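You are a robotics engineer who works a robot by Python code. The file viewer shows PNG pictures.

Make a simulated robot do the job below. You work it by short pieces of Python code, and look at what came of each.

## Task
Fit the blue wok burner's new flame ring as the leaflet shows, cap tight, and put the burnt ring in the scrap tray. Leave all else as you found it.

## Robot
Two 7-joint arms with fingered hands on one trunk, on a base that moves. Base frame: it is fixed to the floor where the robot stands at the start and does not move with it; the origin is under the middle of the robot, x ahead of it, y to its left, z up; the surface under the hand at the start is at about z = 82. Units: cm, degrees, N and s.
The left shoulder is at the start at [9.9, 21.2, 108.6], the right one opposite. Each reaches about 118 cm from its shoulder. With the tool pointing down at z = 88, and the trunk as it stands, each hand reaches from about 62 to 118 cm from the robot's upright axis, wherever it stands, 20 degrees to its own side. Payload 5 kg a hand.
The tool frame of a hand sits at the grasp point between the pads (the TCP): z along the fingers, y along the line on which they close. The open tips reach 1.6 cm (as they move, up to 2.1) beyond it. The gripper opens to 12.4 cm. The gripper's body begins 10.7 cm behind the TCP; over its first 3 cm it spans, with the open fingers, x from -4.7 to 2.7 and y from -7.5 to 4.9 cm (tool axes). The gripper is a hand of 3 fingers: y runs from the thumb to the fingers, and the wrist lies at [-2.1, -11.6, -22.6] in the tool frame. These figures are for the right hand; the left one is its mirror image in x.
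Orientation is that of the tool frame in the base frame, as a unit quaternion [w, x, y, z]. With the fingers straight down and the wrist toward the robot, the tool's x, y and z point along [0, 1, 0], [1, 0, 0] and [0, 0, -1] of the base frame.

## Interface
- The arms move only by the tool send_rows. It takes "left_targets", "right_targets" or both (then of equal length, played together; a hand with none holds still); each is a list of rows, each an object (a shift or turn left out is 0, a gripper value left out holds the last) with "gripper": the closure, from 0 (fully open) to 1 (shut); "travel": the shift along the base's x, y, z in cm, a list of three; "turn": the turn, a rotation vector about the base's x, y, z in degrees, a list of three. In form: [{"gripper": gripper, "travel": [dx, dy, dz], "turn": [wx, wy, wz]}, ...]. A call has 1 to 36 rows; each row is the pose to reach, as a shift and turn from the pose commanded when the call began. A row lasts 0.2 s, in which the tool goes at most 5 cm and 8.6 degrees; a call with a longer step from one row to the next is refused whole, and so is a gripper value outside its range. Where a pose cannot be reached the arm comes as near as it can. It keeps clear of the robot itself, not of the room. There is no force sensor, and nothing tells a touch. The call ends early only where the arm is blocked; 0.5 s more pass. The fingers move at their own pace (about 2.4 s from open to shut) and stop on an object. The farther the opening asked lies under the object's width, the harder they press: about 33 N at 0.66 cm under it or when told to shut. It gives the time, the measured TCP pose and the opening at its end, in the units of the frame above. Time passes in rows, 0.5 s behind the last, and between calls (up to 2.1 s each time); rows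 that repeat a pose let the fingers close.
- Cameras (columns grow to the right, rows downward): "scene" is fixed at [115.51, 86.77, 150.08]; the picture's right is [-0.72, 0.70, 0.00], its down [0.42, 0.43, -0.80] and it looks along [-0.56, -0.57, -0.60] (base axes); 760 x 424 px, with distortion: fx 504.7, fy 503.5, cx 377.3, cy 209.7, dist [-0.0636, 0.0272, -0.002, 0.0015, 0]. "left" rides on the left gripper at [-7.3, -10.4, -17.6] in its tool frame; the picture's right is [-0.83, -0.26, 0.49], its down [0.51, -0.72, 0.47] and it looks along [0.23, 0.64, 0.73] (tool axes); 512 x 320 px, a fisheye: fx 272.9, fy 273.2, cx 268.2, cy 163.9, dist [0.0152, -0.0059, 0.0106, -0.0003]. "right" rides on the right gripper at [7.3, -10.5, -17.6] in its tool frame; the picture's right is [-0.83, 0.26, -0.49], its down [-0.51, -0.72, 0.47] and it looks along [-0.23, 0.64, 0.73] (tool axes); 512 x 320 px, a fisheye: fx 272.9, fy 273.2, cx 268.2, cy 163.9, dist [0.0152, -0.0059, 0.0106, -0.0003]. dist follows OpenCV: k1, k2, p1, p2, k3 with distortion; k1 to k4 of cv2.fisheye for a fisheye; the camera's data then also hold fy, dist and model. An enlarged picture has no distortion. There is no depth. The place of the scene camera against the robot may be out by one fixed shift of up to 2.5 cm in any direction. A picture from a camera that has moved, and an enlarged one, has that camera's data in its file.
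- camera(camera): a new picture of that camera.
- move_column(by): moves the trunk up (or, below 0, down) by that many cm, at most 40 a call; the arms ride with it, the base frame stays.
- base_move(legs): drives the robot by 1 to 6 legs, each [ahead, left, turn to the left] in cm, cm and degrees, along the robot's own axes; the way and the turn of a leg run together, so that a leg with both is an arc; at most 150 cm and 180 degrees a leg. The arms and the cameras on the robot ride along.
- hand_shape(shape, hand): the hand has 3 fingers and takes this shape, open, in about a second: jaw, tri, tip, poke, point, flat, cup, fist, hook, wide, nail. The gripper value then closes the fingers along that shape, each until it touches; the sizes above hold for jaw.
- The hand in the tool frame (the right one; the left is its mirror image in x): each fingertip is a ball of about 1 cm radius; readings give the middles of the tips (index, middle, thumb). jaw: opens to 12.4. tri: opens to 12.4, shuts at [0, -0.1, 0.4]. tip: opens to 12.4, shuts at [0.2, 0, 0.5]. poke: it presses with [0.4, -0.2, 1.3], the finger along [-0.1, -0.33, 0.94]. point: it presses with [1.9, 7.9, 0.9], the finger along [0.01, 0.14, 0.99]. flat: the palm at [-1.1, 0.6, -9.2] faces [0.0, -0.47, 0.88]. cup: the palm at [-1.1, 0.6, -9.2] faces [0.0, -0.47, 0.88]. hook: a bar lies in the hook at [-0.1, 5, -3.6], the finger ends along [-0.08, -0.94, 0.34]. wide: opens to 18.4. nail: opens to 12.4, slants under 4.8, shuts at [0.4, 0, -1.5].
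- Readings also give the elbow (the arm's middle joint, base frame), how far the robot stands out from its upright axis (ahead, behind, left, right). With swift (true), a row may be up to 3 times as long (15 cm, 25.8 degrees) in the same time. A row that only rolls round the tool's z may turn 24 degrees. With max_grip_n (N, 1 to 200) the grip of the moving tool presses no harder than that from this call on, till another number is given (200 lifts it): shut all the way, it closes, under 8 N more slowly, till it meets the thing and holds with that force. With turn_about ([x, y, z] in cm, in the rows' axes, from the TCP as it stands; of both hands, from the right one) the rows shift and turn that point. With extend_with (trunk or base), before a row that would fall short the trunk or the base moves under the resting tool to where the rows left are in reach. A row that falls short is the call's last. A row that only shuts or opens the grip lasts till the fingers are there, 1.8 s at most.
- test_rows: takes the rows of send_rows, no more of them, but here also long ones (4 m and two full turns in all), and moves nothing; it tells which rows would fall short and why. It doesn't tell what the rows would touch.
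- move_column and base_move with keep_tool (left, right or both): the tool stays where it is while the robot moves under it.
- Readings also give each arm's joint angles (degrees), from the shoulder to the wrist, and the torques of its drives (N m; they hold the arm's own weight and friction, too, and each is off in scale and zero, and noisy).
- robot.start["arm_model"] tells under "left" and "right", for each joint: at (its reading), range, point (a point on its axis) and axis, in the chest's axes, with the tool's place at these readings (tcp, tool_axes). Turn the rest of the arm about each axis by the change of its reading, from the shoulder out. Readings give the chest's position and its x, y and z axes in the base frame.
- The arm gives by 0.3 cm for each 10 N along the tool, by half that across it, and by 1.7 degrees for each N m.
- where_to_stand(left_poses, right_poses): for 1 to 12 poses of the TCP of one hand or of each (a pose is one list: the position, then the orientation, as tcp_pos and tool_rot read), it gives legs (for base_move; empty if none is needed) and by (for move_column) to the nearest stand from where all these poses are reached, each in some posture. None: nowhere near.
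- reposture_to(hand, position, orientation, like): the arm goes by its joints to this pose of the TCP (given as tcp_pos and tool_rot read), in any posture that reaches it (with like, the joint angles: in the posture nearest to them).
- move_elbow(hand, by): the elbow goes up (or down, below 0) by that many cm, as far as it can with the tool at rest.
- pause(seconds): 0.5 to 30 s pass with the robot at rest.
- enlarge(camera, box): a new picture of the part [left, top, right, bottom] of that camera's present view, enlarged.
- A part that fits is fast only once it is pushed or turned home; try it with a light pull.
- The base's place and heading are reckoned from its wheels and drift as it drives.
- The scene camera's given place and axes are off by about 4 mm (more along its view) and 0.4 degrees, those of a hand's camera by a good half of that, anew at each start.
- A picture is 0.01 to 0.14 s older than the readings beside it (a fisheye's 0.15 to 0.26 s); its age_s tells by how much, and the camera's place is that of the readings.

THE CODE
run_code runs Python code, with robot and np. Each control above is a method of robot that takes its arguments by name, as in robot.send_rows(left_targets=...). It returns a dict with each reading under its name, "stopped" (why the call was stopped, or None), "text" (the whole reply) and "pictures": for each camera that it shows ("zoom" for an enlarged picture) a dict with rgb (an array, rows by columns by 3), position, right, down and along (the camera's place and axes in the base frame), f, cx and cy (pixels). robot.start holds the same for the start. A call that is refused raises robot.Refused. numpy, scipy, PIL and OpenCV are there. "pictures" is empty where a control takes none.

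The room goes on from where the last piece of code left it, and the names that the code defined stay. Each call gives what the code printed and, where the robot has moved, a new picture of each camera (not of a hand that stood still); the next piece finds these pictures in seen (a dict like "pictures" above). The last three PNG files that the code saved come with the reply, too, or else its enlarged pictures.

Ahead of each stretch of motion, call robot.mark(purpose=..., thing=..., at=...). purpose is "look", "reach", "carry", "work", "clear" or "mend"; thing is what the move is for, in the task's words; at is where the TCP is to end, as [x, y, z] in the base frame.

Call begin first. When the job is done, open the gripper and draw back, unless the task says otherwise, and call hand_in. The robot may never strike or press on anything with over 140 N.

Request:
begin()

```text
The code runs in /workdir/runs/start0.
t: 0.0
left_tcp_pos: [60.53, 23.79, 100.21]
left_tool_rot: [0.0, 0.707, 0.707, 0.0]
left_opening: 12.38
left_shape: jaw
left_fingertips: [[-0.92, 7.15, 0.39], [1.63, 7.06, 0.55], [-0.02, -7.12, 0.21]]
left_joint angles: [91.0, 49.9, -24.0, 135.3, 60.7, -115.2, 53.5]
left_joint torques: [28.55, 12.12, 13.85, 2.01, -1.24, 0.85, 0.32]
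left_elbow: [38.01, 56.76, 92.72]
right_tcp_pos: [62.61, -29.74, 105.67]
right_tool_rot: [-0.001, 0.707, 0.707, -0.001]
right_opening: 12.37
right_shape: jaw
right_fingertips: [[0.89, 7.13, 0.29], [-1.62, 7.15, 0.48], [0.0, -7.24, 0.11]]
right_joint angles: [100.5, 60.8, -29.1, 128.2, -109.9, 106.7, -130.7]
right_joint torques: [40.95, 14.36, 10.54, -1.47, -0.61, -0.69, 0.03]
right_elbow: [33.69, -62.07, 100.85]
trunk travel left (down, up): [-27.5, 28.8]
robot x, y, heading: [0.21, 0.38, -0.1]
stands out: [72.2, 29.7, 66.2, 71.6]
chest position: [8.32, -0.12, 109.87]
chest axes: [[0.8074, 0.0, -0.59], [0.0, 1.0, 0.0], [0.59, 0.0, 0.8074]]
at 0 s; pictures: scene, right, left
```

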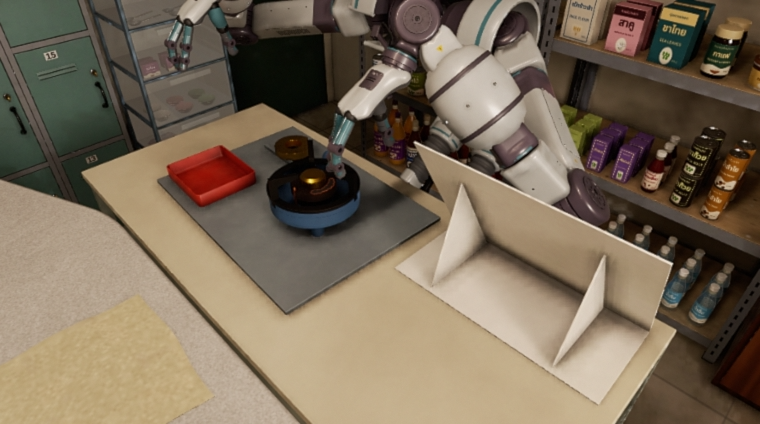

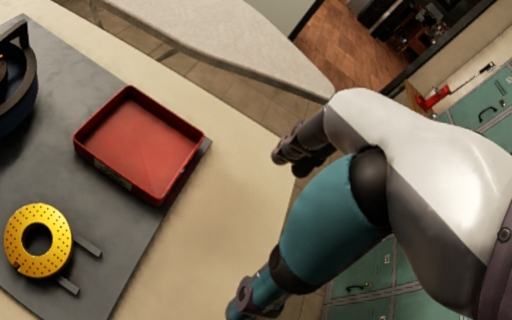

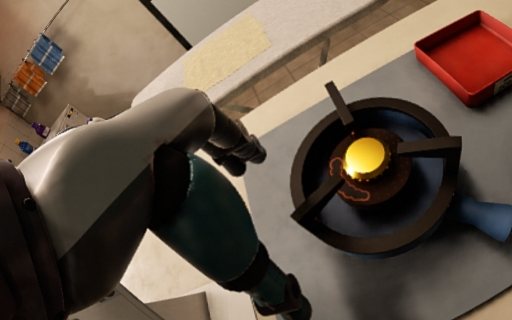

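```python
from PIL import Image
import cv2
print(robot.start.keys())
for k,v in robot.start['pictures'].items():
    print(k,{a:(b if a!='rgb' else b.shape) for a,b in v.items()})
print(robot.start['arm_model'])
def Z(cam,box,name):
    r=robot.enlarge(camera=cam,box=box)
    p=r['pictures']['zoom']
    Image.fromarray(p['rgb']).save(name)
    return p
z1=Z('scene',[250,110,380,250],'a.png')
z2=Z('left',[270,60,490,280],'b.png')
z3=Z('right',[0,180,140,320],'c.png')
print({a:(b if a!='rgb' else b.shape) for a,b in z1.items()})
```

```text
dict_keys(['stopped', 'text', 't', 'left_tcp_pos', 'left_tool_rot', 'left_opening', 'left_shape', 'left_fingertips', 'left_joint angles', 'left_joint torques', 'left_elbow', 'right_tcp_pos', 'right_tool_rot', 'right_opening', 'right_shape', 'right_fingertips', 'right_joint angles', 'right_joint torques', 'right_elbow', 'trunk travel left (down, up)', 'robot x, y, heading', 'stands out', 'chest position', 'chest axes', 'pictures', 'arm_model'])
scene {'position': array([115.51,  86.77, 150.08]), 'right': array([-0.7151,  0.6991,  0.    ]), 'down': array([ 0.4222,  0.4319, -0.797 ]), 'along': array([-0.5572, -0.5699, -0.604 ]), 'f': 504.7, 'cx': 377.3, 'cy': 209.7, 'fy': 503.5, 'dist': array([-0.0636,  0.0272, -0.002 ,  0.0015,  0.    ]), 'model': 'radial', 'age_s': 0.02, 'rgb': (424, 760, 3)}
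right {'position': array([ 52.24, -22.7 , 123.1 ]), 'right': array([ 0.2616, -0.8298,  0.4931]), 'down': array([-0.7202, -0.5078, -0.4726]), 'along': array([ 0.6425, -0.2315, -0.7305]), 'f': 272.9, 'cx': 268.2, 'cy': 163.9, 'fy': 273.2, 'dist': array([ 0.0152, -0.0059,  0.0106, -0.0003]), 'model': 'fisheye', 'age_s': 0.195, 'rgb': (320, 512, 3)}
left {'position': array([ 50.06,  16.53, 117.74]), 'right': array([-0.26  , -0.8293, -0.4945]), 'down': array([-0.7211,  0.5074, -0.4718]), 'along': array([ 0.6422,  0.234 , -0.73  ]), 'f': 272.9, 'cx': 268.2, 'cy': 163.9, 'fy': 273.2, 'dist': array([ 0.0152, -0.0059,  0.0106, -0.0003]), 'model': 'fisheye', 'age_s': 0.239, 'rgb': (320, 512, 3)}
{'left': {'at': [90.98, 49.86, -23.97, 135.28, 60.69, -115.17, 53.49], 'range': [[-66.0, 170.0], [-23.0, 147.0], [-147.0, 147.0], [2.0, 144.0], [-164.0, 164.0], [-115.0, 115.0], [-172.0, 172.0]], 'point': [[2.0, 12.79, 0.0], [2.0, 21.17, 0.0], [11.25, 32.14, 0.16], [33.9, 56.8, 3.83], [32.74, 47.79, 15.23], [25.22, 25.94, 34.41], [30.48, 25.95, 32.81]], 'axis': [[0.0, -1.0, 0.0], [-0.017, 0.0, 0.9999], [-0.6446, -0.7644, -0.011], [0.7054, -0.5891, -0.3942], [0.2505, 0.7274, -0.6388], [-0.2329, -0.5952, -0.7691], [-0.957, -0.0003, 0.2901]], 'slides': [False, False, False, False, False, False, False], 'tcp': [47.87, 23.82, 23.03], 'tool_axes': [[-0.0004, 1.0, -0.0002], [0.8076, 0.0005, 0.5897], [0.5897, 0.0001, -0.8076]]}, 'right': {'at': [100.47, 60.77, -29.1, 128.17, -109.95, 106.68, -130.73], 'range': [[-66.0, 170.0], [-23.0, 147.0], [-147.0, 147.0], [2.0, 144.0], [-164.0, 164.0], [-115.0, 115.0], [-172.0, 172.0]], 'point': [[2.0, -12.8, 0.0], [2.0, -21.17, 0.0], [8.89, -33.7, 1.27], [25.9, -62.07, 7.61], [26.51, -53.75, 19.56], [23.7, -31.94, 40.02], [28.97, -31.95, 38.43]], 'axis': [[0.0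, -1.0, 0.0], [0.1817, 0.0, -0.9834], [0.4802, -0.8727, 0.0887], [-0.8382, -0.4267, 0.3397], [-0.0935, 0.726, 0.6813], [-0.2191, 0.6525, -0.7254], [0.9572, -0.0004, -0.2894]], 'slides': [False, False, False, False, False, False, False], 'tcp': [46.36, -29.82, 28.65], 'tool_axes': [[0.0004, 1.0, -0.0002], [0.8072, -0.0002, 0.5903], [0.5903, -0.0004, -0.8072]]}}
{'position': array([115.51,  86.77, 150.08]), 'right': array([-0.7151,  0.6991,  0.    ]), 'down': array([ 0.4222,  0.4319, -0.797 ]), 'along': array([-0.5572, -0.5699, -0.604 ]), 'f': 1506.8, 'cx': 567.3, 'cy': 299.8, 'age_s': 0.02, 'rgb': (422, 760, 3)}
at 0 s; pictures: a.png, b.png, c.png
```

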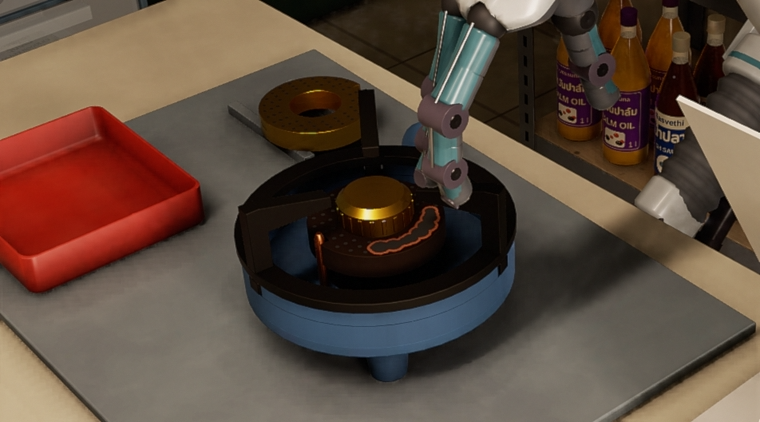

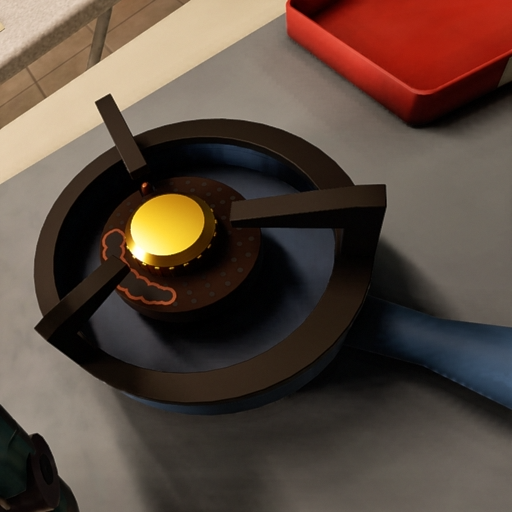

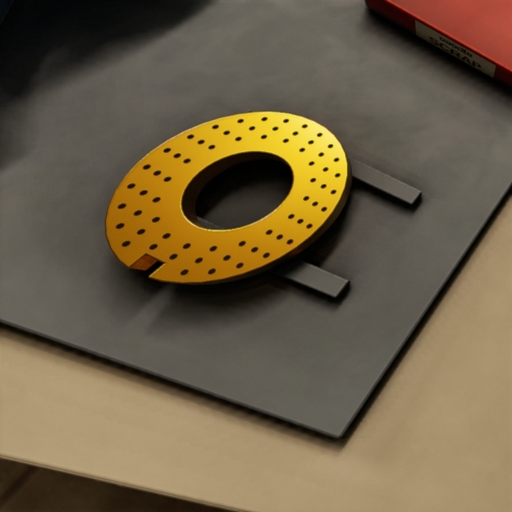

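```python
from scipy.spatial.transform import Rotation as Rot
from scipy.optimize import least_squares
np.set_printoptions(precision=2,suppress=True)
def ray(p,uv):
    uv=np.array(uv,float).reshape(-1,1,2)
    K=np.array([[p['f'],0,p['cx']],[0,p.get('fy',p['f']),p['cy']],[0,0,1]])
    m=p.get('model')
    if m=='fisheye': n=cv2.fisheye.undistortPoints(uv,K,np.array(p['dist'],float))
    elif m=='radial': n=cv2.undistortPoints(uv,K,np.array(p['dist'],float))
    else: n=(uv-[p['cx'],p['cy']])/p['f']
    n=n.reshape(-1,2)
    d=n[:,:1]*p['right']+n[:,1:]*p['down']+p['along']
    d/=np.linalg.norm(d,axis=1,keepdims=True)
    return d if len(d)>1 else d[0]
def onz(p,uv,z):
    d=np.atleast_2d(ray(p,uv)); o=np.array(p['position'])
    r=o+d*((z-o[2])/d[:,2:3])
    return r if len(r)>1 else r[0]
def proj(p,X):
    X=np.atleast_2d(np.array(X,float))-p['position']
    c=np.stack([X@p['right'],X@p['down'],X@p['along']],1)
    K=np.array([[p['f'],0,p['cx']],[0,p.get('fy',p['f']),p['cy']],[0,0,1]])
    m=p.get('model')
    if m=='fisheye':
        r=np.hypot(c[:,0],c[:,1]); th=np.arctan2(r,c[:,2]); k=p['dist']
        td=th*(1+k[0]*th**2+k[1]*th**4+k[2]*th**6+k[3]*th**8)
        u=np.stack([K[0,0]*td*c[:,0]/r+K[0,2],K[1,1]*td*c[:,1]/r+K[1,2]],1)
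    elif m=='radial': u=cv2.projectPoints(c,np.zeros(3),np.zeros(3),K,np.array(p['dist'],float))[0].reshape(-1,2)
    else: u=c[:,:2]/c[:,2:]*p['f']+[p['cx'],p['cy']]
    return u if len(u)>1 else u[0]
def tri(*obs):
    A=np.zeros((3,3));b=np.zeros(3)
    for p,uv in obs:
        d=ray(p,uv);M=np.eye(3)-np.outer(d,d);A+=M;b+=M@p['position']
    X=np.linalg.solve(A,b)
    return X,[np.linalg.norm(np.cross(ray(p,uv),X-p['position'])) for p,uv in obs]
S0=robot.start['pictures']['scene'];L0=robot.start['pictures']['left'];R0=robot.start['pictures']['right']
print('cap',tri((z1,[374,192]),(z2,[167,223])))
print('newring',tri((z1,[315,99]),(z3,[238,190])))
print('pin',tri((z1,[319,236]),(z2,[146,186])))
for n,uv in dict(b1=[396,268],b2=[599,403],b3=[650,331],b4=[447,231],m1=[286,313],m2=[440,219],m3=[293,127],m4=[157,180],t1=[82,173],t2=[262,103],t3=[676,330]).items(): print(n,onz(S0,uv,82))
for z in (100,105,110): print(z,onz(S0,[[415,142],[672,263]],z))
Z('scene',[380,120,700,420],'a.png');
Z('scene',[150,110,330,220],'b.png');
Z('left',[0,0,512,320],'c.png');
```

```text
cap (array([64.64, 14.68, 93.8 ]), [np.float64(0.8290578831473626), np.float64(0.8290578831473592)])
newring (array([53.18, -8.85, 86.32]), [np.float64(0.9131619230529355), np.float64(0.9131619230529454)])
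pin (array([69.09, 14.18, 92.06]), [np.float64(0.7841449756161863), np.float64(0.7841449756161937)])
b1 [63.23 38.49 82.  ]
b2 [62.66 80.25 82.  ]
b3 [43.49 80.06 82.  ]
b4 [47.39 38.21 82.  ]
m1 [85.42 32.92 82.  ]
m2 [45.28 34.51 82.  ]
m3 [ 42.52 -22.42  82.  ]
m4 [ 82.99 -23.88  82.  ]
t1 [ 95.47 -40.58  82.  ]
t2 [ 39.84 -42.19  82.  ]
t3 [40.06 83.21 82.  ]
100 [[ 48.23  28.73 100.  ]
 [ 47.61  78.97 100.  ]]
105 [[ 54.95  34.52 105.  ]
 [ 54.39  79.75 105.  ]]
110 [[ 61.66  40.32 110.  ]
 [ 61.17  80.52 110.  ]]
at 0 s; pictures: a.png, b.png, c.png
```

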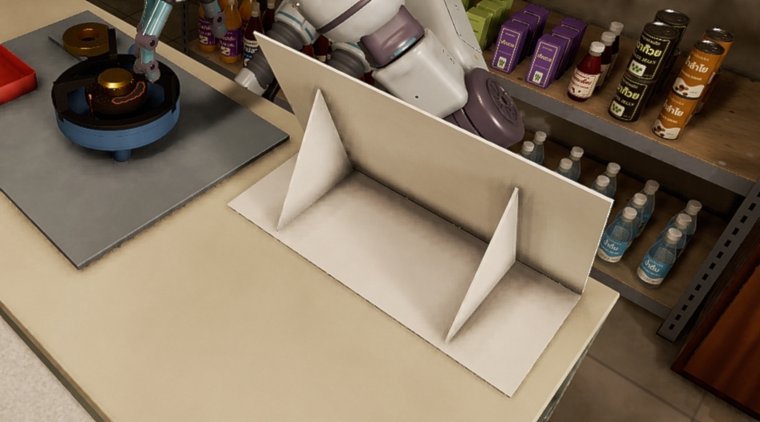

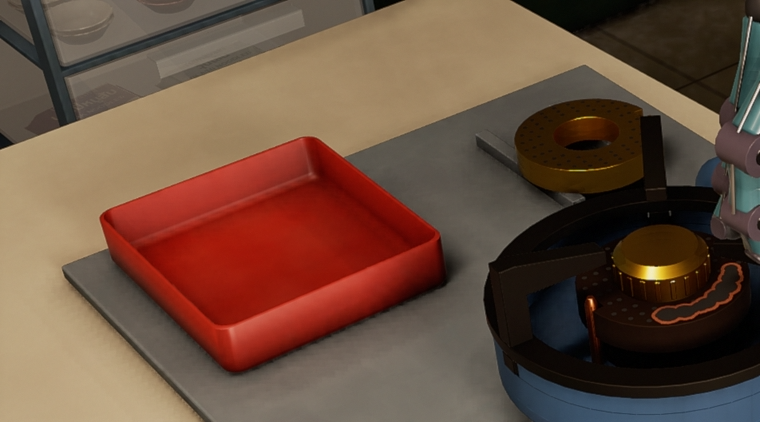

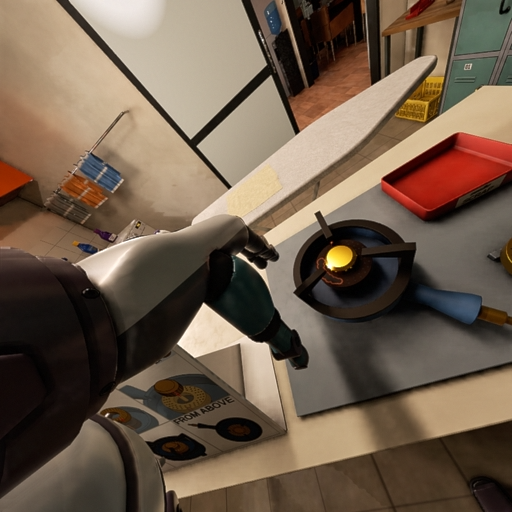

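```python
za=Z('left',[60,200,300,320],'a.png');
zb=Z('left',[130,290,290,320],'b.png');
print({a:(b if a!='rgb' else b.shape) for a,b in za.items()})
zc=Z('right',[0,0,512,320],'c.png');
```

```text
{'position': array([ 50.06,  16.53, 117.74]), 'right': array([-0.26, -0.83, -0.49]), 'down': array([-0.72,  0.51, -0.47]), 'along': array([ 0.64,  0.23, -0.73]), 'f': 418.6, 'cx': 456.9, 'cy': 56.7, 'age_s': 0.239, 'rgb': (512, 512, 3)}
at 0 s; pictures: a.png, b.png, c.png
```

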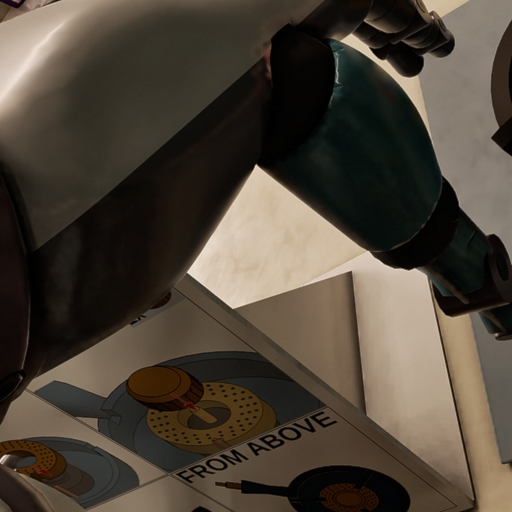

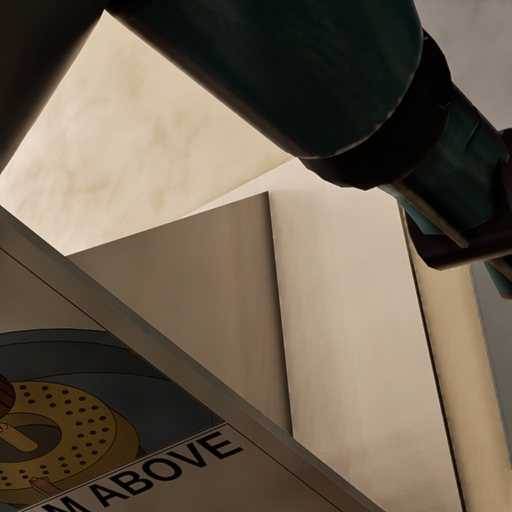

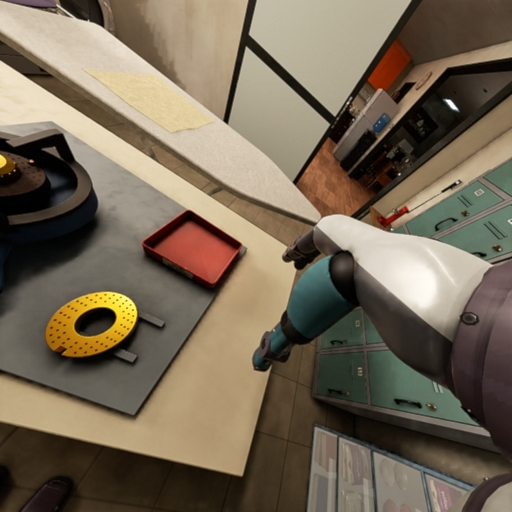

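```python
for n,uv in dict(leg=[708,361],leg2=[365,150]).items(): print(n,onz(S0,uv,0))
za=Z('left',[400,150,512,280],'a.png');
zb=Z('scene',[330,0,760,420],'b.png');
zc=Z('right',[0,0,130,200],'c.png');
print({a:(b if a!='rgb' else b.shape) for a,b in za.items()})
```

```text
leg [-44.47  92.68   0.  ]
leg2 [ -58.24 -101.23    0.  ]
{'position': array([ 50.06,  16.53, 117.74]), 'right': array([-0.26, -0.83, -0.49]), 'down': array([-0.72,  0.51, -0.47]), 'along': array([ 0.64,  0.23, -0.73]), 'f': 640.1, 'cx': -334.9, 'cy': 76.5, 'age_s': 0.239, 'rgb': (512, 512, 3)}
at 0 s; pictures: a.png, b.png, c.png
```

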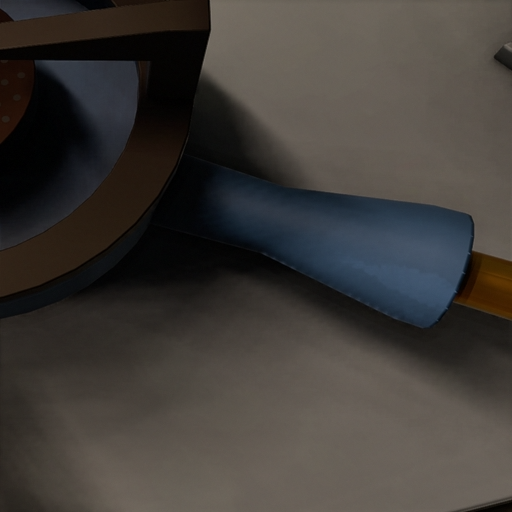

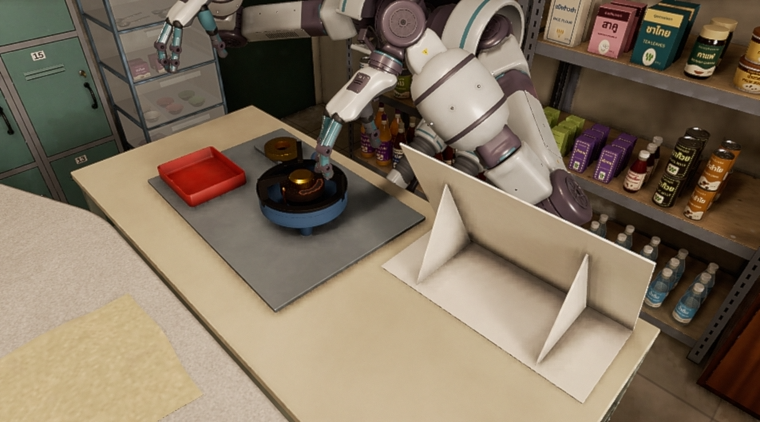

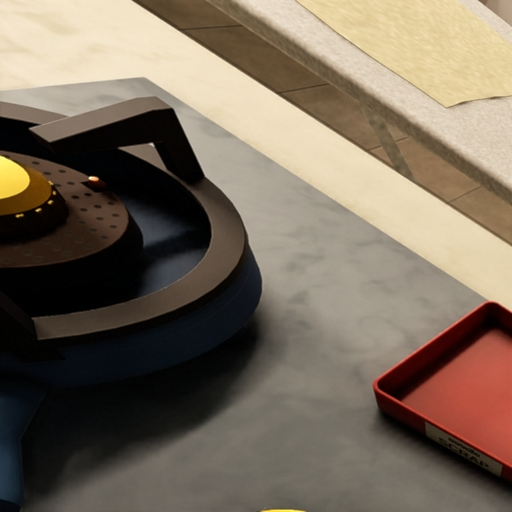

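```python
AM=robot.start['arm_model']
def q2R(q): return Rot.from_quat([q[1],q[2],q[3],q[0]]).as_matrix()
def R2q(R):
    q=Rot.from_matrix(R).as_quat(); return [float(q[3]),float(q[0]),float(q[1]),float(q[2])]
def rv(v): return Rot.from_rotvec(np.radians(np.array(v,float))).as_matrix()
def chest(r): return np.array(r['chest position'],float),np.array(r['chest axes'],float).T
def fk(h,q,ch):
    m=AM[h];R=np.eye(3);t=np.zeros(3);pts=[]
    for i in range(7):
        p=np.array(m['point'][i]);a=np.array(m['axis'][i]);a=a/np.linalg.norm(a)
        pts.append(R@p+t)
        Ri=rv(a*(q[i]-m['at'][i]))
        t=R@(p-Ri@p)+t;R=R@Ri
    tcp=R@np.array(m['tcp'])+t;Rt=R@np.array(m['tool_axes']).T
    c,C=ch
    return C@tcp+c,C@Rt,np.array(pts)@C.T+c
st=robot.start
for h in('left','right'):
    p,R,pts=fk(h,st[h+'_joint angles'],chest(st));print(p,R,pts,sep='\n')
for z in (104,106,108,110): print(z,onz(S0,[[415,142],[672,263]],z))
print(onz(za,[[470,230],[450,290]],86))
```

```text
[ 60.54  23.73 100.22]
[[-0.  1. -0.]
 [ 1.  0.  0.]
 [ 0. -0. -1.]]
[[  9.93  12.67 108.69]
 [  9.93  21.05 108.69]
 [ 17.49  32.03 103.37]
 [ 37.94  56.7   92.98]
 [ 43.73  47.68 102.87]
 [ 48.97  25.82 122.77]
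 [ 52.27  25.83 118.38]]
[ 62.62 -29.94 105.67]
[[ 0.  1.  0.]
 [ 1. -0. -0.]
 [-0.  0. -1.]]
[[  9.93 -12.92 108.69]
 [  9.93 -21.29 108.69]
 [ 16.24 -33.82 105.66]
 [ 33.71 -62.2  100.76]
 [ 41.24 -53.88 110.05]
 [ 51.03 -32.06 128.22]
 [ 54.35 -32.07 123.83]]
104 [[ 53.6   33.37 104.  ]
 [ 53.03  79.59 104.  ]]
106 [[ 56.29  35.68 106.  ]
 [ 55.74  79.9  106.  ]]
108 [[ 58.98  38.   108.  ]
 [ 58.45  80.21 108.  ]]
110 [[ 61.66  40.32 110.  ]
 [ 61.17  80.52 110.  ]]
[[53.14  1.64 86.  ]
 [51.82  3.49 86.  ]]
at 0 s; pictures: none, as the robot has not moved
```

```python
from scipy.optimize import minimize
CAM={'left':(np.array([-7.3,-10.4,-17.6]),np.array([[-0.83,-0.26,0.49],[0.51,-0.72,0.47],[0.23,0.64,0.73]])),
     'right':(np.array([7.3,-10.5,-17.6]),np.array([[-0.83,0.26,-0.49],[-0.51,-0.72,0.47],[-0.23,0.64,0.73]]))}
def camat(h,p,R):
    o,A=CAM[h];c=dict(L0);c.pop('rgb')
    c['position']=p+R@o;c['right'],c['down'],c['along']=[R@a for a in A];return c
mask=np.zeros((320,512),np.uint8)
cv2.fillPoly(mask,[np.array([[0,165],[40,140],[130,100],[190,82],[215,100],[268,150],[250,180],[255,240],[312,285],[312,320],[0,320]])],1)
free=(1-mask).astype(np.uint8);fp=np.pad(free,300)
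sd=cv2.distanceTransform(fp,cv2.DIST_L2,5)-cv2.distanceTransform(1-fp,cv2.DIST_L2,5)
from scipy.ndimage import map_coordinates
def freeD(uv): 
    uv=np.atleast_2d(uv);return map_coordinates(sd,[np.clip(uv[:,1]+300,0,919),np.clip(uv[:,0]+300,0,1111)],order=1)
LP=np.array([[45+14*a,38+42*b,83+25*a] for a in np.linspace(0,1,4) for b in np.linspace(0,1,5)])
nL=np.array([-25,0,14.]);nL/=np.linalg.norm(nL)
def segd(P,a,b):
    P=np.atleast_2d(P);t=np.clip((P-a)@(b-a)/((b-a)@(b-a)),0,1);return np.linalg.norm(P-(a+t[:,None]*(b-a)),axis=1)
q0=np.array(st['left_joint angles']);ch0=chest(st)
rng_=np.array(AM['left']['range'])
def cost(q,verbose=False):
    p,R,pts=fk('left',q,ch0);c=camat('left',p,R)
    uv=proj(c,LP);f=freeD(uv)
    J=np.sum(np.maximum(0,8-f)**2)*0.02
    d=c['position']-LP;dist=np.linalg.norm(d,axis=1);cs=d@nL/dist
    J+=np.sum(np.maximum(0,0.5-cs)**2)*300+np.sum(np.maximum(0,dist-70)**2)*.05
    rays=(LP[None]+d[None]*np.linspace(0,0.75,10)[:,None,None]).reshape(-1,3)
    for a,b in((pts[1],pts[3]),(pts[3],pts[5])):
        J+=np.sum(np.maximum(0,8-segd(rays,a,b))**2)*0.1
        J+=np.sum(np.maximum(0,14-segd(LP,a,b))**2)
    J+=np.sum(np.maximum(0,16-segd(LP,pts[5],p))**2)
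    J+=max(0,100-p[2])**2
    J+=np.sum(((q-q0)/30)**2)+np.sum(((p-[60.5,23.8,100])/20)**2)
    if verbose: print('q',q,'\np',p,'rv',Rot.from_matrix(R@q2R(st['left_tool_rot']).T).as_rotvec(degrees=True),'cam',c['position'],'elbow',pts[3],'wrist',pts[5],'minfree',f.min(),'cs',cs.min(),'d',dist.max(),J)
    return J
rs=np.random.default_rng(0);res=[]
for i in range(25):
    x0=np.clip(q0+rs.normal(0,30,7),rng_[:,0]+6,rng_[:,1]-6)
    r=minimize(cost,x0,bounds=[(a+5,b-5) for a,b in rng_],method='L-BFGS-B',options=dict(maxiter=80));res.append((r.fun,r.x))
res.sort(key=lambda a:a[0])
for f,x in res[:8]: cost(x,True)
```

```text
q [ 140.82   83.36  -48.14  139.     80.8  -110.     24.35] 
p [ 46.8   42.16 119.95] rv [ 30.99 -10.1   -7.88] cam [ 32.48  29.02 129.62] elbow [ 17.26  68.26 113.09] wrist [ 31.11  34.77 138.56] minfree -67.594666 cs 0.48009001114135175 d 70.20465695672684 300.05449839299337
q [ 153.43   87.34  -57.59  139.     90.39 -110.     24.43] 
p [ 42.73  42.43 119.31] rv [27.05 -6.34 -9.81] cam [ 28.98  30.21 130.84] elbow [ 13.72  68.7  112.81] wrist [ 28.41  36.52 139.49] minfree -68.6253 cs 0.5269904493073645 d 70.87911056336796 331.34249322957794
q [ 122.15   89.09  -30.78  139.     86.01 -109.61   44.76] 
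p [ 44.56  42.89 117.23] rv [14.18 -7.67  8.91] cam [ 33.63  30.02 130.87] elbow [ 12.75  68.86 111.59] wrist [ 30.32  37.63 137.64] minfree -85.47306 cs 0.47489512226058944 d 70.13737379275989 646.2347403884753
q [105.83 109.93 -23.45 139.    92.51 -90.77  79.05] 
p [ 43.71  44.73 116.55] rv [-12.34 -11.04  40.09] cam [ 36.06  34.8  134.27] elbow [ -2.95  66.52 116.98] wrist [ 28.16  41.69 136.45] minfree -81.22619 cs 0.4765248670080997 d 68.93368214886576 734.1731993382135
q [ 104.06   84.74  -10.89  139.     85.17 -110.     53.67] 
p [ 46.14  40.47 117.87] rv [  6.25 -11.1   12.67] cam [ 34.71  28.97 132.31] elbow [ 15.95  68.63 110.06] wrist [ 30.55  37.24 137.71] minfree -106.30196 cs 0.4612111246209691 d 71.69893300942698 1329.564911362933
q [ 107.54   63.62   -7.95  137.12   69.11 -107.73   -3.66] 
p [ 54.38  37.18 124.85] rv [ 40.52 -27.41 -30.95] cam [ 34.15  30.51 129.02] elbow [ 31.64  63.69 105.14] wrist [ 33.21  34.88 138.76] minfree -129.08365 cs 0.46677706974214395 d 68.44575148658218 2592.2732284916756
q [ 47.23  66.83  93.13 139.   125.51 -97.99 -13.93] 
p [ 25.07  41.04 124.83] rv [ 27.9  -49.94 -47.24] cam [  3.57  44.05 124.97] elbow [12.73 66.44 93.41] wrist [  3.11  50.42 133.58] minfree -149.90768 cs 0.8202352212623099 d 69.06862810453947 2635.598026018041
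q [105.84  78.45 -11.13 139.    75.72 -99.16  29.47] 
p [ 51.56  37.8  122.25] rv [ 18.81 -25.39  -9.44] cam [ 33.83  28.5  130.64] elbow [ 20.78  67.78 108.44] wrist [ 31.38  36.22 137.66] minfree -124.597565 cs 0.46484742953866465 d 71.04268736909786 2725.08866454535
at 0 s; pictures: none, as the robot has not moved
```

```python
def cost2(q,back,verbose=False):
    ch=(ch0[0]-[back,0,0],ch0[1])
    p,R,pts=fk('left',q,ch);c=camat('left',p,R)
    uv=proj(c,LP);f=freeD(uv)
    J=np.sum(np.maximum(0,3-f)**2)*0.02
    d=c['position']-LP;dist=np.linalg.norm(d,axis=1);cs=d@nL/dist
    J+=np.sum(np.maximum(0,0.4-cs)**2)*500+np.sum(np.maximum(0,dist-90)**2)*.05
    rays=(LP[None]+d[None]*np.linspace(0,0.7,10)[:,None,None]).reshape(-1,3)
    for a,b in((pts[1],pts[3]),(pts[3],pts[5])):
        J+=np.sum(np.maximum(0,7-segd(rays,a,b))**2)*0.1
        J+=np.sum(np.maximum(0,13-segd(LP,a,b))**2)
    J+=np.sum(np.maximum(0,16-segd(LP,pts[5],p))**2)
    J+=max(0,100-p[2])**2
    J+=np.sum(((q-q0)/30)**2)+np.sum(((p-[60.5,23.8,100])/20)**2)
    if verbose: print('q',q,'\np',p,'rv',Rot.from_matrix(R@q2R(st['left_tool_rot']).T).as_rotvec(degrees=True),'cam',c['position'],'elbow',pts[3],'wrist',pts[5],'minfree',f.min(),'cs',cs.min(),'d',dist.max(),J,'\n',uv[[0,4,15,19]].ravel())
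    return J
for back in (0,9):
    res=[]
    for i in range(25):
        x0=np.clip(q0+rs.normal(0,45,7),rng_[:,0]+6,rng_[:,1]-6)
        r=minimize(cost2,x0,args=(back,),bounds=[(a+5,b-5) for a,b in rng_],method='L-BFGS-B',options=dict(maxiter=120));res.append((r.fun,r.x))
    res.sort(key=lambda a:a[0]);print('BACK',back)
    for f,x in res[:4]: cost2(x,back,True)
```

```text
BACK 0
q [ 164.92   11.04  -92.94  139.    117.18 -110.      9.29] 
p [ 38.16   8.   106.62] rv [ 81.63  41.49 -86.5 ] cam [ 23.06  -2.26 118.36] elbow [ 47.2   26.69 138.37] wrist [ 29.23 -10.29 121.87] minfree 1.4315903 cs 0.3950543553578322 d 92.1882913297579 21.154500058018197 
 [366.22 176.98 447.03 221.59 340.4  318.57 434.58 315.  ]
q [ 151.58   -7.93  -95.23  139.    132.13 -110.      9.2 ] 
p [ 28.5    6.01 100.03] rv [  84.33   69.85 -107.79] cam [ 16.85  -6.92 113.01] elbow [ 52.43  10.9  128.52] wrist [ 22.02 -16.07 110.88] minfree -20.853378 cs 0.40545957787959885 d 96.72835090854862 43.8602499419219 
 [319.17 218.02 400.69 202.47 365.88 339.85 434.84 279.86]
q [ -25.55  -18.   -142.    139.    143.59  -99.59   -0.05] 
p [ -7.5   19.02 120.79] rv [ 52.2  -16.97  57.44] cam [ -3.91  -2.38 121.51] elbow [-30.87   4.16  89.94] wrist [-11.45  -4.82 128.74] minfree -45.52771 cs 0.588293391663394 d 104.53156824575296 181.22753516614844 
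 [529.12  54.9  440.13  99.67 453.01 -45.53 393.01  33.37]
q [ 106.34   96.03  -22.86  139.     80.64 -110.     57.52] 
p [ 44.37  47.47 114.53] rv [11.57 -5.61 27.49] cam [ 37.79  32.68 128.99] elbow [  7.64  68.77 113.04] wrist [ 32.11  39.27 135.25] minfree -68.288414 cs 0.43334530644426983 d 66.37911133943138 231.7549501659924 
 [447.5  273.26 254.84 274.77 398.31  97.63 183.61 175.45]
BACK 9
q [ 66.98 121.86 -14.15 139.    66.11 -72.78  39.4 ] 
p [ 42.25  53.08 109.92] rv [38.63 -4.66  5.28] cam [ 31.95  35.77 118.01] elbow [ -8.62  62.15 131.52] wrist [ 29.5   39.93 127.57] minfree -39.74229 cs 0.49213691962899464 d 57.89906786178233 76.0251829825053 
 [522.69 129.94 341.24 279.16 315.06 -17.15 214.15 214.56]
q [  62.51   78.73   16.64  139.     77.59 -110.    110.26] 
p [ 44.07  40.05 109.67] rv [-32.01  -7.65  59.28] cam [ 38.01  35.08 129.91] elbow [  7.73  68.17 102.74] wrist [ 28.29  39.57 129.61] minfree -77.27383 cs 0.4442826632771183 d 65.32899954015197 389.81521860467956 
 [274.41 281.28 140.21 142.35 374.73 142.56 165.36  16.62]
q [  93.58   69.62    2.11  125.66  144.53 -110.     88.64] 
p [ 24.4   27.87 121.69] rv [-38.66  42.43  -0.91] cam [ 29.25  34.51 141.78] elbow [ 16.81  65.94 102.81] wrist [ 29.43  45.03 139.78] minfree -127.60538 cs 0.5589109676162278 d 75.97468205987612 935.678884714901 
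 [ 126.42  126.67  -31.26  187.92   91.89   -1.38 -127.61   97.07]
q [ 94.65 107.75 -55.08 138.53  17.32 -71.75  77.84] 
p [ 50.15  60.45 105.91] rv [ 26.09 -38.25  29.67] cam [ 39.33  41.97 109.46] elbow [ -8.03  67.51 116.6 ] wrist [ 30.77  46.25 114.26] minfree -182.0542 cs 0.3829665324197451 d 46.67834505358376 2104.6039436529 
 [677.13 399.86 296.89 373.27 496.54 -37.61 230.74 206.66]
at 0 s; pictures: none, as the robot has not moved
```

```python
RD=np.array([[0,1,0],[1,0,0],[0,0,-1.]])
def Rdown(yaw): return rv([0,0,yaw])@RD
def pose(p,R): return [float(x) for x in p]+R2q(R)
for rp in ([pose([53,-9,85],Rdown(0))],[pose([53,-9,85],Rdown(0)),pose([65,14.7,92],Rdown(0)),pose([65,14.7,92],Rdown(90)),pose([70,-14,86],Rdown(0))]):
    r=robot.where_to_stand(right_poses=rp);print(r['text'])
r=robot.where_to_stand(left_poses=[pose([65,14.7,92],Rdown(a)) for a in (-90,-45,0,45)]);print(r['text'])
r=robot.where_to_stand(left_poses=[pose([35,48,115],Rdown(30))]);print(r['text'])
r=robot.test_rows(right_targets=[dict(travel=[-9.6,20.7,-20])]);print(r['text'])
r=robot.test_rows(left_targets=[dict(travel=[-25,24,15],turn=[0,0,30])]);print(r['text'])
```

```text
legs: []
by: 10.0
legs: []
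by: 10.0
legs: []
by: 0.0
legs: []
by: 0.0
right hand would fall short: row 1 (row 1: joint 4 at its end (1 is at the shoulder); short by 9.5 cm and 0.0 degrees; the last pose is in reach with the trunk moved by 10.0 cm; with extend_with the robot looks for a place from which the rows are in reach)
right fingertips at the last pose, as now bent (base frame): [[60.1, -8.2, 85.2], [60.2, -10.7, 85.1], [45.8, -9.1, 85.4]]
every row is in reach
left fingertips at the last pose, as now bent (base frame): [[42.1, 50.6, 114.8], [40.9, 52.8, 114.7], [29.3, 44.2, 115.0]]
at 0 s; pictures: scene
```

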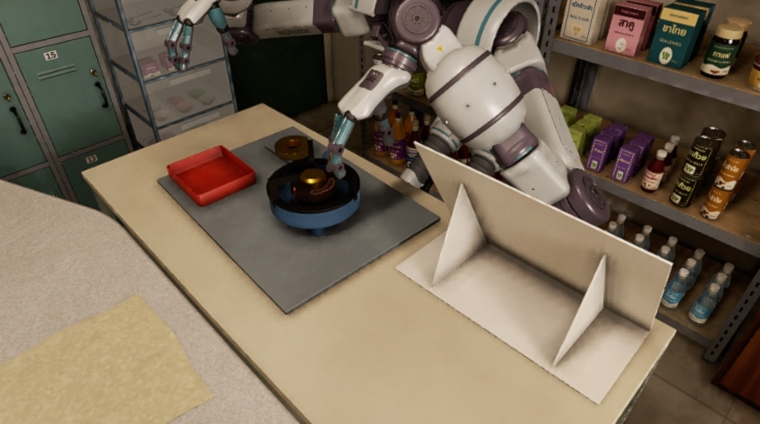

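```python
def show(r):
    print('stopped',r.get('stopped'))
    for k in ('t','left_tcp_pos','left_tool_rot','left_opening','left_joint angles','left_elbow','right_tcp_pos','right_tool_rot','right_opening','right_joint angles','right_elbow','chest position','chest axes','trunk travel left (down, up)','robot x, y, heading'):
        print(k,r.get(k))
robot.mark(purpose='look',thing='leaflet',at=[60.5,23.8,122])
cur=robot.move_column(by=22,keep_tool='right');print(cur['text'])
```

```text
t: 3.9
left_tcp_pos: [60.53, 23.92, 122.16]
left_tool_rot: [0.0, 0.707, 0.707, 0.0]
left_opening: 12.38
left_shape: jaw
left_fingertips: [[-0.92, 7.15, 0.39], [1.63, 7.06, 0.55], [-0.02, -7.12, 0.21]]
left_joint angles: [77.2, 48.2, -27.1, 129.0, 57.3, -112.3, 49.7]
left_joint torques: [30.35, 11.2, 15.51, 4.16, -1.07, 1.07, 0.32]
left_elbow: [34.41, 55.75, 115.16]
right_tcp_pos: [62.66, -29.81, 105.45]
right_tool_rot: [-0.001, 0.707, 0.707, -0.001]
right_opening: 12.38
right_shape: jaw
right_fingertips: [[0.89, 7.13, 0.29], [-1.62, 7.15, 0.48], [0.0, -7.24, 0.11]]
right_joint angles: [66.0, 66.4, -42.0, 127.6, -128.6, 81.4, -128.7]
right_joint torques: [38.22, 24.18, 13.05, 5.25, -0.5, -0.62, -0.01]
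right_elbow: [22.4, -63.83, 117.24]
trunk travel left (down, up): [-49.5, 6.8]
robot x, y, heading: [0.21, 0.38, -0.1]
stands out: [72.2, 26.0, 65.2, 73.3]
chest position: [3.28, -0.03, 131.22]
chest axes: [[0.9369, 0.0, -0.3495], [0.0, 1.0, 0.0], [0.3495, 0.0, 0.9369]]
at 4 s; pictures: scene, left
```

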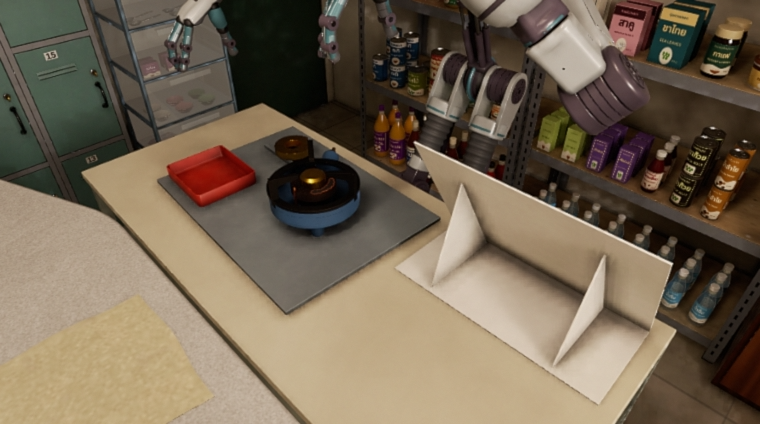

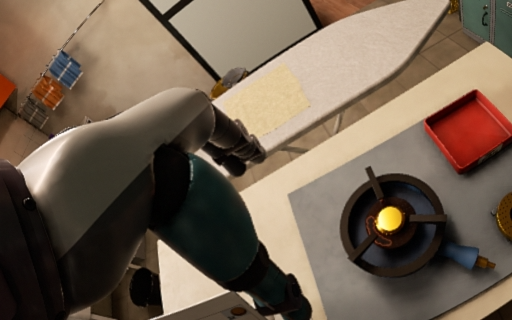

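```python
L1=seen['left'];S1=seen['scene']
zL1=Z('left',[325,150,505,300],'a.png')
zS1=Z('scene',[255,125,375,240],'b.png')
zL1b=Z('left',[60,270,330,320],'c.png')
q0=np.array(cur['left_joint angles']);ch0=chest(cur)
def cost2(q,back,verbose=False):
    ch=(ch0[0]-[back,0,0],ch0[1])
    p,R,pts=fk('left',q,ch);c=camat('left',p,R)
    uv=proj(c,LP);f=freeD(uv)
    J=np.sum(np.maximum(0,3-f)**2)*0.02
    d=c['position']-LP;dist=np.linalg.norm(d,axis=1);cs=d@nL/dist
    J+=np.sum(np.maximum(0,0.4-cs)**2)*500+np.sum(np.maximum(0,dist-90)**2)*.05
    rays=(LP[None]+d[None]*np.linspace(0,0.7,10)[:,None,None]).reshape(-1,3)
    for a,b in((pts[1],pts[3]),(pts[3],pts[5])):
        J+=np.sum(np.maximum(0,7-segd(rays,a,b))**2)*0.1
        J+=np.sum(np.maximum(0,13-segd(LP,a,b))**2)
    J+=np.sum(np.maximum(0,16-segd(LP,pts[5],p))**2)
    J+=max(0,100-p[2])**2
    J+=np.sum(((q-q0)/30)**2)+np.sum(((p-[60.5,23.8,122])/20)**2)
    if verbose: print('q',q,'\np',p,'rv',Rot.from_matrix(R@q2R(st['left_tool_rot']).T).as_rotvec(degrees=True),'cam',c['position'],'elbow',pts[3],'wrist',pts[5],'minfree',f.min(),'cs',cs.min(),'d',dist.max(),J,'\n',uv[[0,4,15,19]].ravel())
    return J
res=[]
for i in range(25):
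    x0=np.clip(q0+rs.normal(0,35,7),rng_[:,0]+6,rng_[:,1]-6)
    r=minimize(cost2,x0,args=(0,),bounds=[(a+5,b-5) for a,b in rng_],method='L-BFGS-B',options=dict(maxiter=120));res.append((r.fun,r.x))
res.sort(key=lambda a:a[0])
for f,x in res[:7]: cost2(x,0,True)
```

```text
q [ 74.55 104.96 -21.14 139.    77.29 -96.05  56.85] 
p [ 42.08  49.49 131.43] rv [14.39 -3.   26.01] cam [ 36.06  34.28 145.7 ] elbow [ -1.86  67.7  139.75] wrist [ 30.88  40.72 152.52] minfree 2.6128414 cs 0.49207346256107354 d 78.11084547997051 7.256130111581745 
 [472.56 257.4  311.97 271.8  444.01 140.78 253.61 194.93]
q [  85.03   84.7   -22.08  117.44   76.67 -109.11   30.82] 
p [ 49.91  54.52 136.16] rv [10.34  4.58 12.67] cam [ 43.07  42.19 152.67] elbow [ 11.8   68.65 131.05] wrist [ 40.42  50.14 159.35] minfree -4.440048 cs 0.45057349728977275 d 79.28708096306373 8.455312292702166 
 [472.25 248.68 318.01 295.27 447.91 158.49 252.16 238.13]
q [ 125.34   86.27  -43.02  122.48   92.56 -109.98    7.98] 
p [ 40.72  49.31 147.49] rv [ 22.44  -5.28 -16.13] cam [ 26.42  39.44 160.49] elbow [  9.85  68.72 134.49] wrist [ 26.97  46.34 168.68] minfree -6.1830926 cs 0.6047568397135175 d 89.4188657762925 13.75085737963333 
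 [475.2  201.15 381.05 312.64 402.95 146.98 302.26 283.99]
q [  65.61   68.11  -15.88  139.     43.01 -108.86   18.18] 
p [ 55.25  43.03 126.08] rv [36.04 -9.44 -4.84] cam [ 41.67  28.31 134.45] elbow [ 20.89  65.16 119.75] wrist [ 39.89  33.2  143.82] minfree -44.21214 cs 0.3841263677196674 d 73.01086501257666 179.86460123245786 
 [545.12 253.79 388.94 363.21 420.9  175.27 280.99 327.11]
q [ 59.3  112.13 -16.95 125.41 108.02 -90.38  62.63] 
p [ 40.24  47.1  128.95] rv [-10.23  22.75  35.1 ] cam [ 42.22  40.68 149.59] elbow [ -2.86  65.85 145.96] wrist [ 37.3   49.04 154.14] minfree -53.68017 cs 0.4517887753819527 d 77.38276762850806 193.17841484712238 
 [364.52 196.59 208.91 177.2  378.45 101.59 162.95  97.71]
q [ 67.78  91.05 -20.79 138.57  66.24 -82.85  17.02] 
p [ 52.09  43.93 127.1 ] rv [ 31.67  -8.6  -18.3 ] cam [ 36.48  32.93 137.42] elbow [  7.73  69.   132.72] wrist [ 36.69  38.47 146.59] minfree -47.080242 cs 0.46952376498844123 d 72.45855891592986 198.3837518245011 
 [516.47 219.02 392.08 366.08 390.49 158.64 277.57 343.85]
q [ 103.19   66.79  -52.06  139.     63.26 -110.     31.76] 
p [ 53.1   32.56 127.36] rv [ 31.33  -2.74 -14.11] cam [ 39.48  20.12 138.8 ] elbow [ 26.73  63.99 130.  ] wrist [ 39.86  25.68 147.96] minfree -66.08169 cs 0.39106928712301703 d 82.03398896302396 347.9877035368861 
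 [470.3  262.81 353.56 366.31 350.71 220.92 252.58 347.75]
at 4 s; pictures: a.png, b.png, c.png
```

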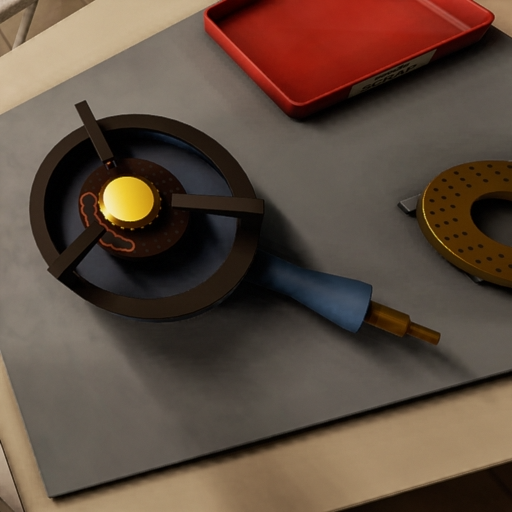

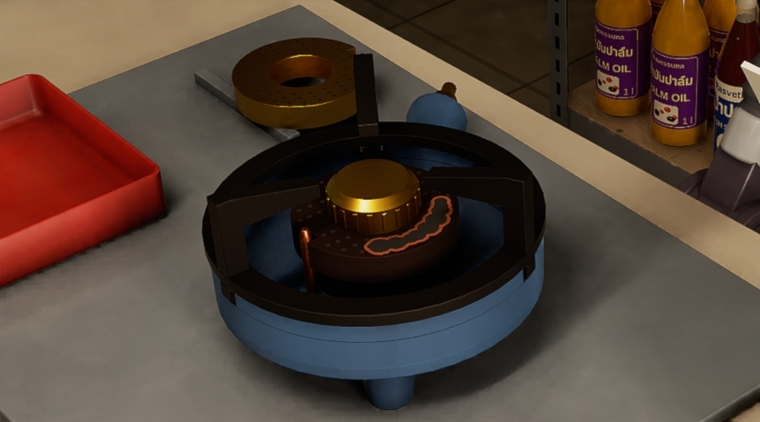

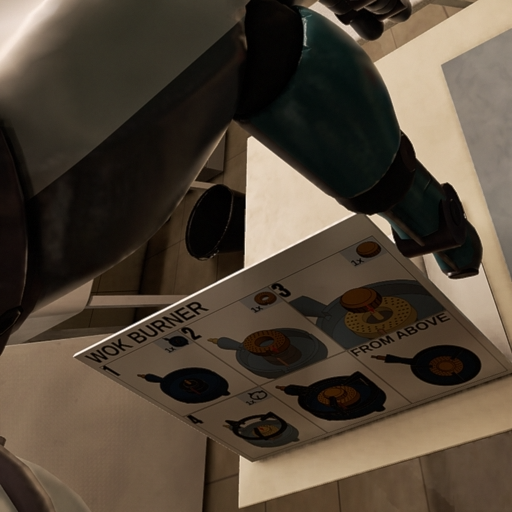

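```python
zz=Z('left',[110,300,290,320],'b.png')
src=np.float32([[75,356],[360,213],[511,372],[254,461]])
H=cv2.getPerspectiveTransform(src,np.float32([[0,0],[1260,0],[1260,890],[0,890]]))
w=cv2.warpPerspective(zL1b['rgb'],H,(1260,890),flags=cv2.INTER_CUBIC)
w=(255*(w/255.)**0.6).astype(np.uint8)
Image.fromarray(w).save('a.png')
```

```text
at 4 s; pictures: b.png, a.png
```

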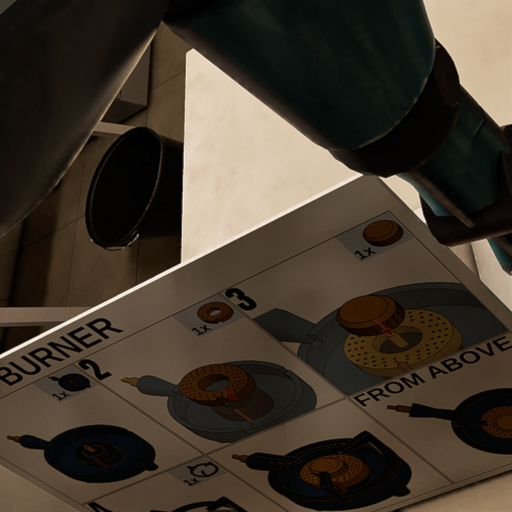

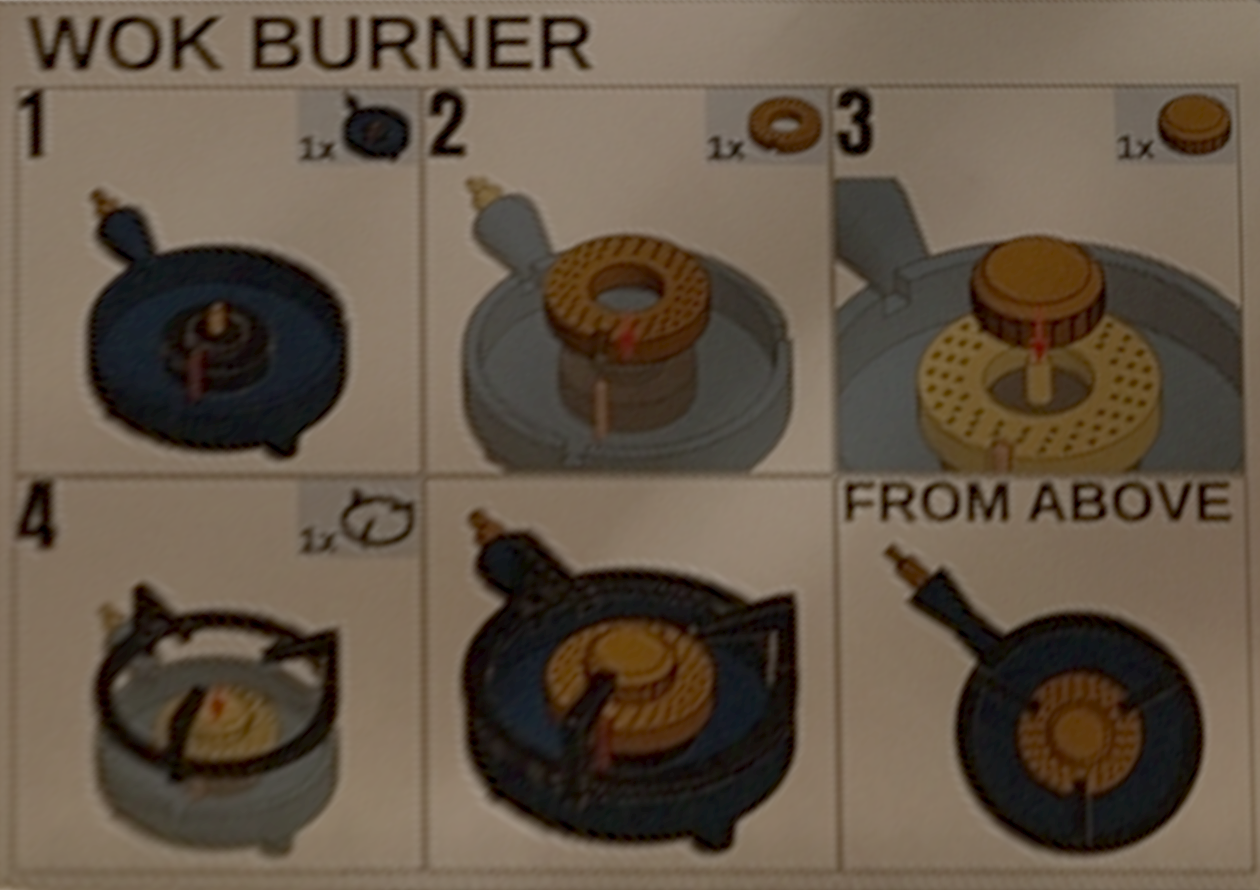

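```python
def K_(p): return np.array([[p['f'],0,p['cx']],[0,p['f'],p['cy']],[0,0,1.]])
H2=H@K_(zL1b)@np.linalg.inv(K_(zz))
w=cv2.warpPerspective(zz['rgb'],H2,(1260,890),flags=cv2.INTER_CUBIC)
w=(255*(w/255.)**0.55).astype(np.uint8)
Image.fromarray(w).save('a.png')
def ZZ(cam,box,name=None,g=0.6,s=2):
    p=robot.enlarge(camera=cam,box=[float(b) for b in box])['pictures']['zoom']
    if name: save(p,name,g,s)
    return p
def save(p,name,g=0.6,s=2,marks=None):
    im=(255*(p['rgb']/255.)**g).astype(np.uint8)
    im=cv2.resize(im,None,fx=s,fy=s,interpolation=cv2.INTER_CUBIC)
    if marks is not None:
        for X,col in marks:
            for u in np.atleast_2d(proj(p,X)):
                if np.all(np.abs(u)<5000): cv2.circle(im,(int(round(((u[0]+.5)*s-.5)*16)),int(round(((u[1]+.5)*s-.5)*16))),20,col,-1,cv2.LINE_AA,4)
    Image.fromarray(im).save(name)
zL1c=ZZ('left',[335,162,455,282],'b.png')
zS1=ZZ('scene',[255,160,375,238],'c.png')
```

```text
at 4 s; pictures: a.png, b.png, c.png
```

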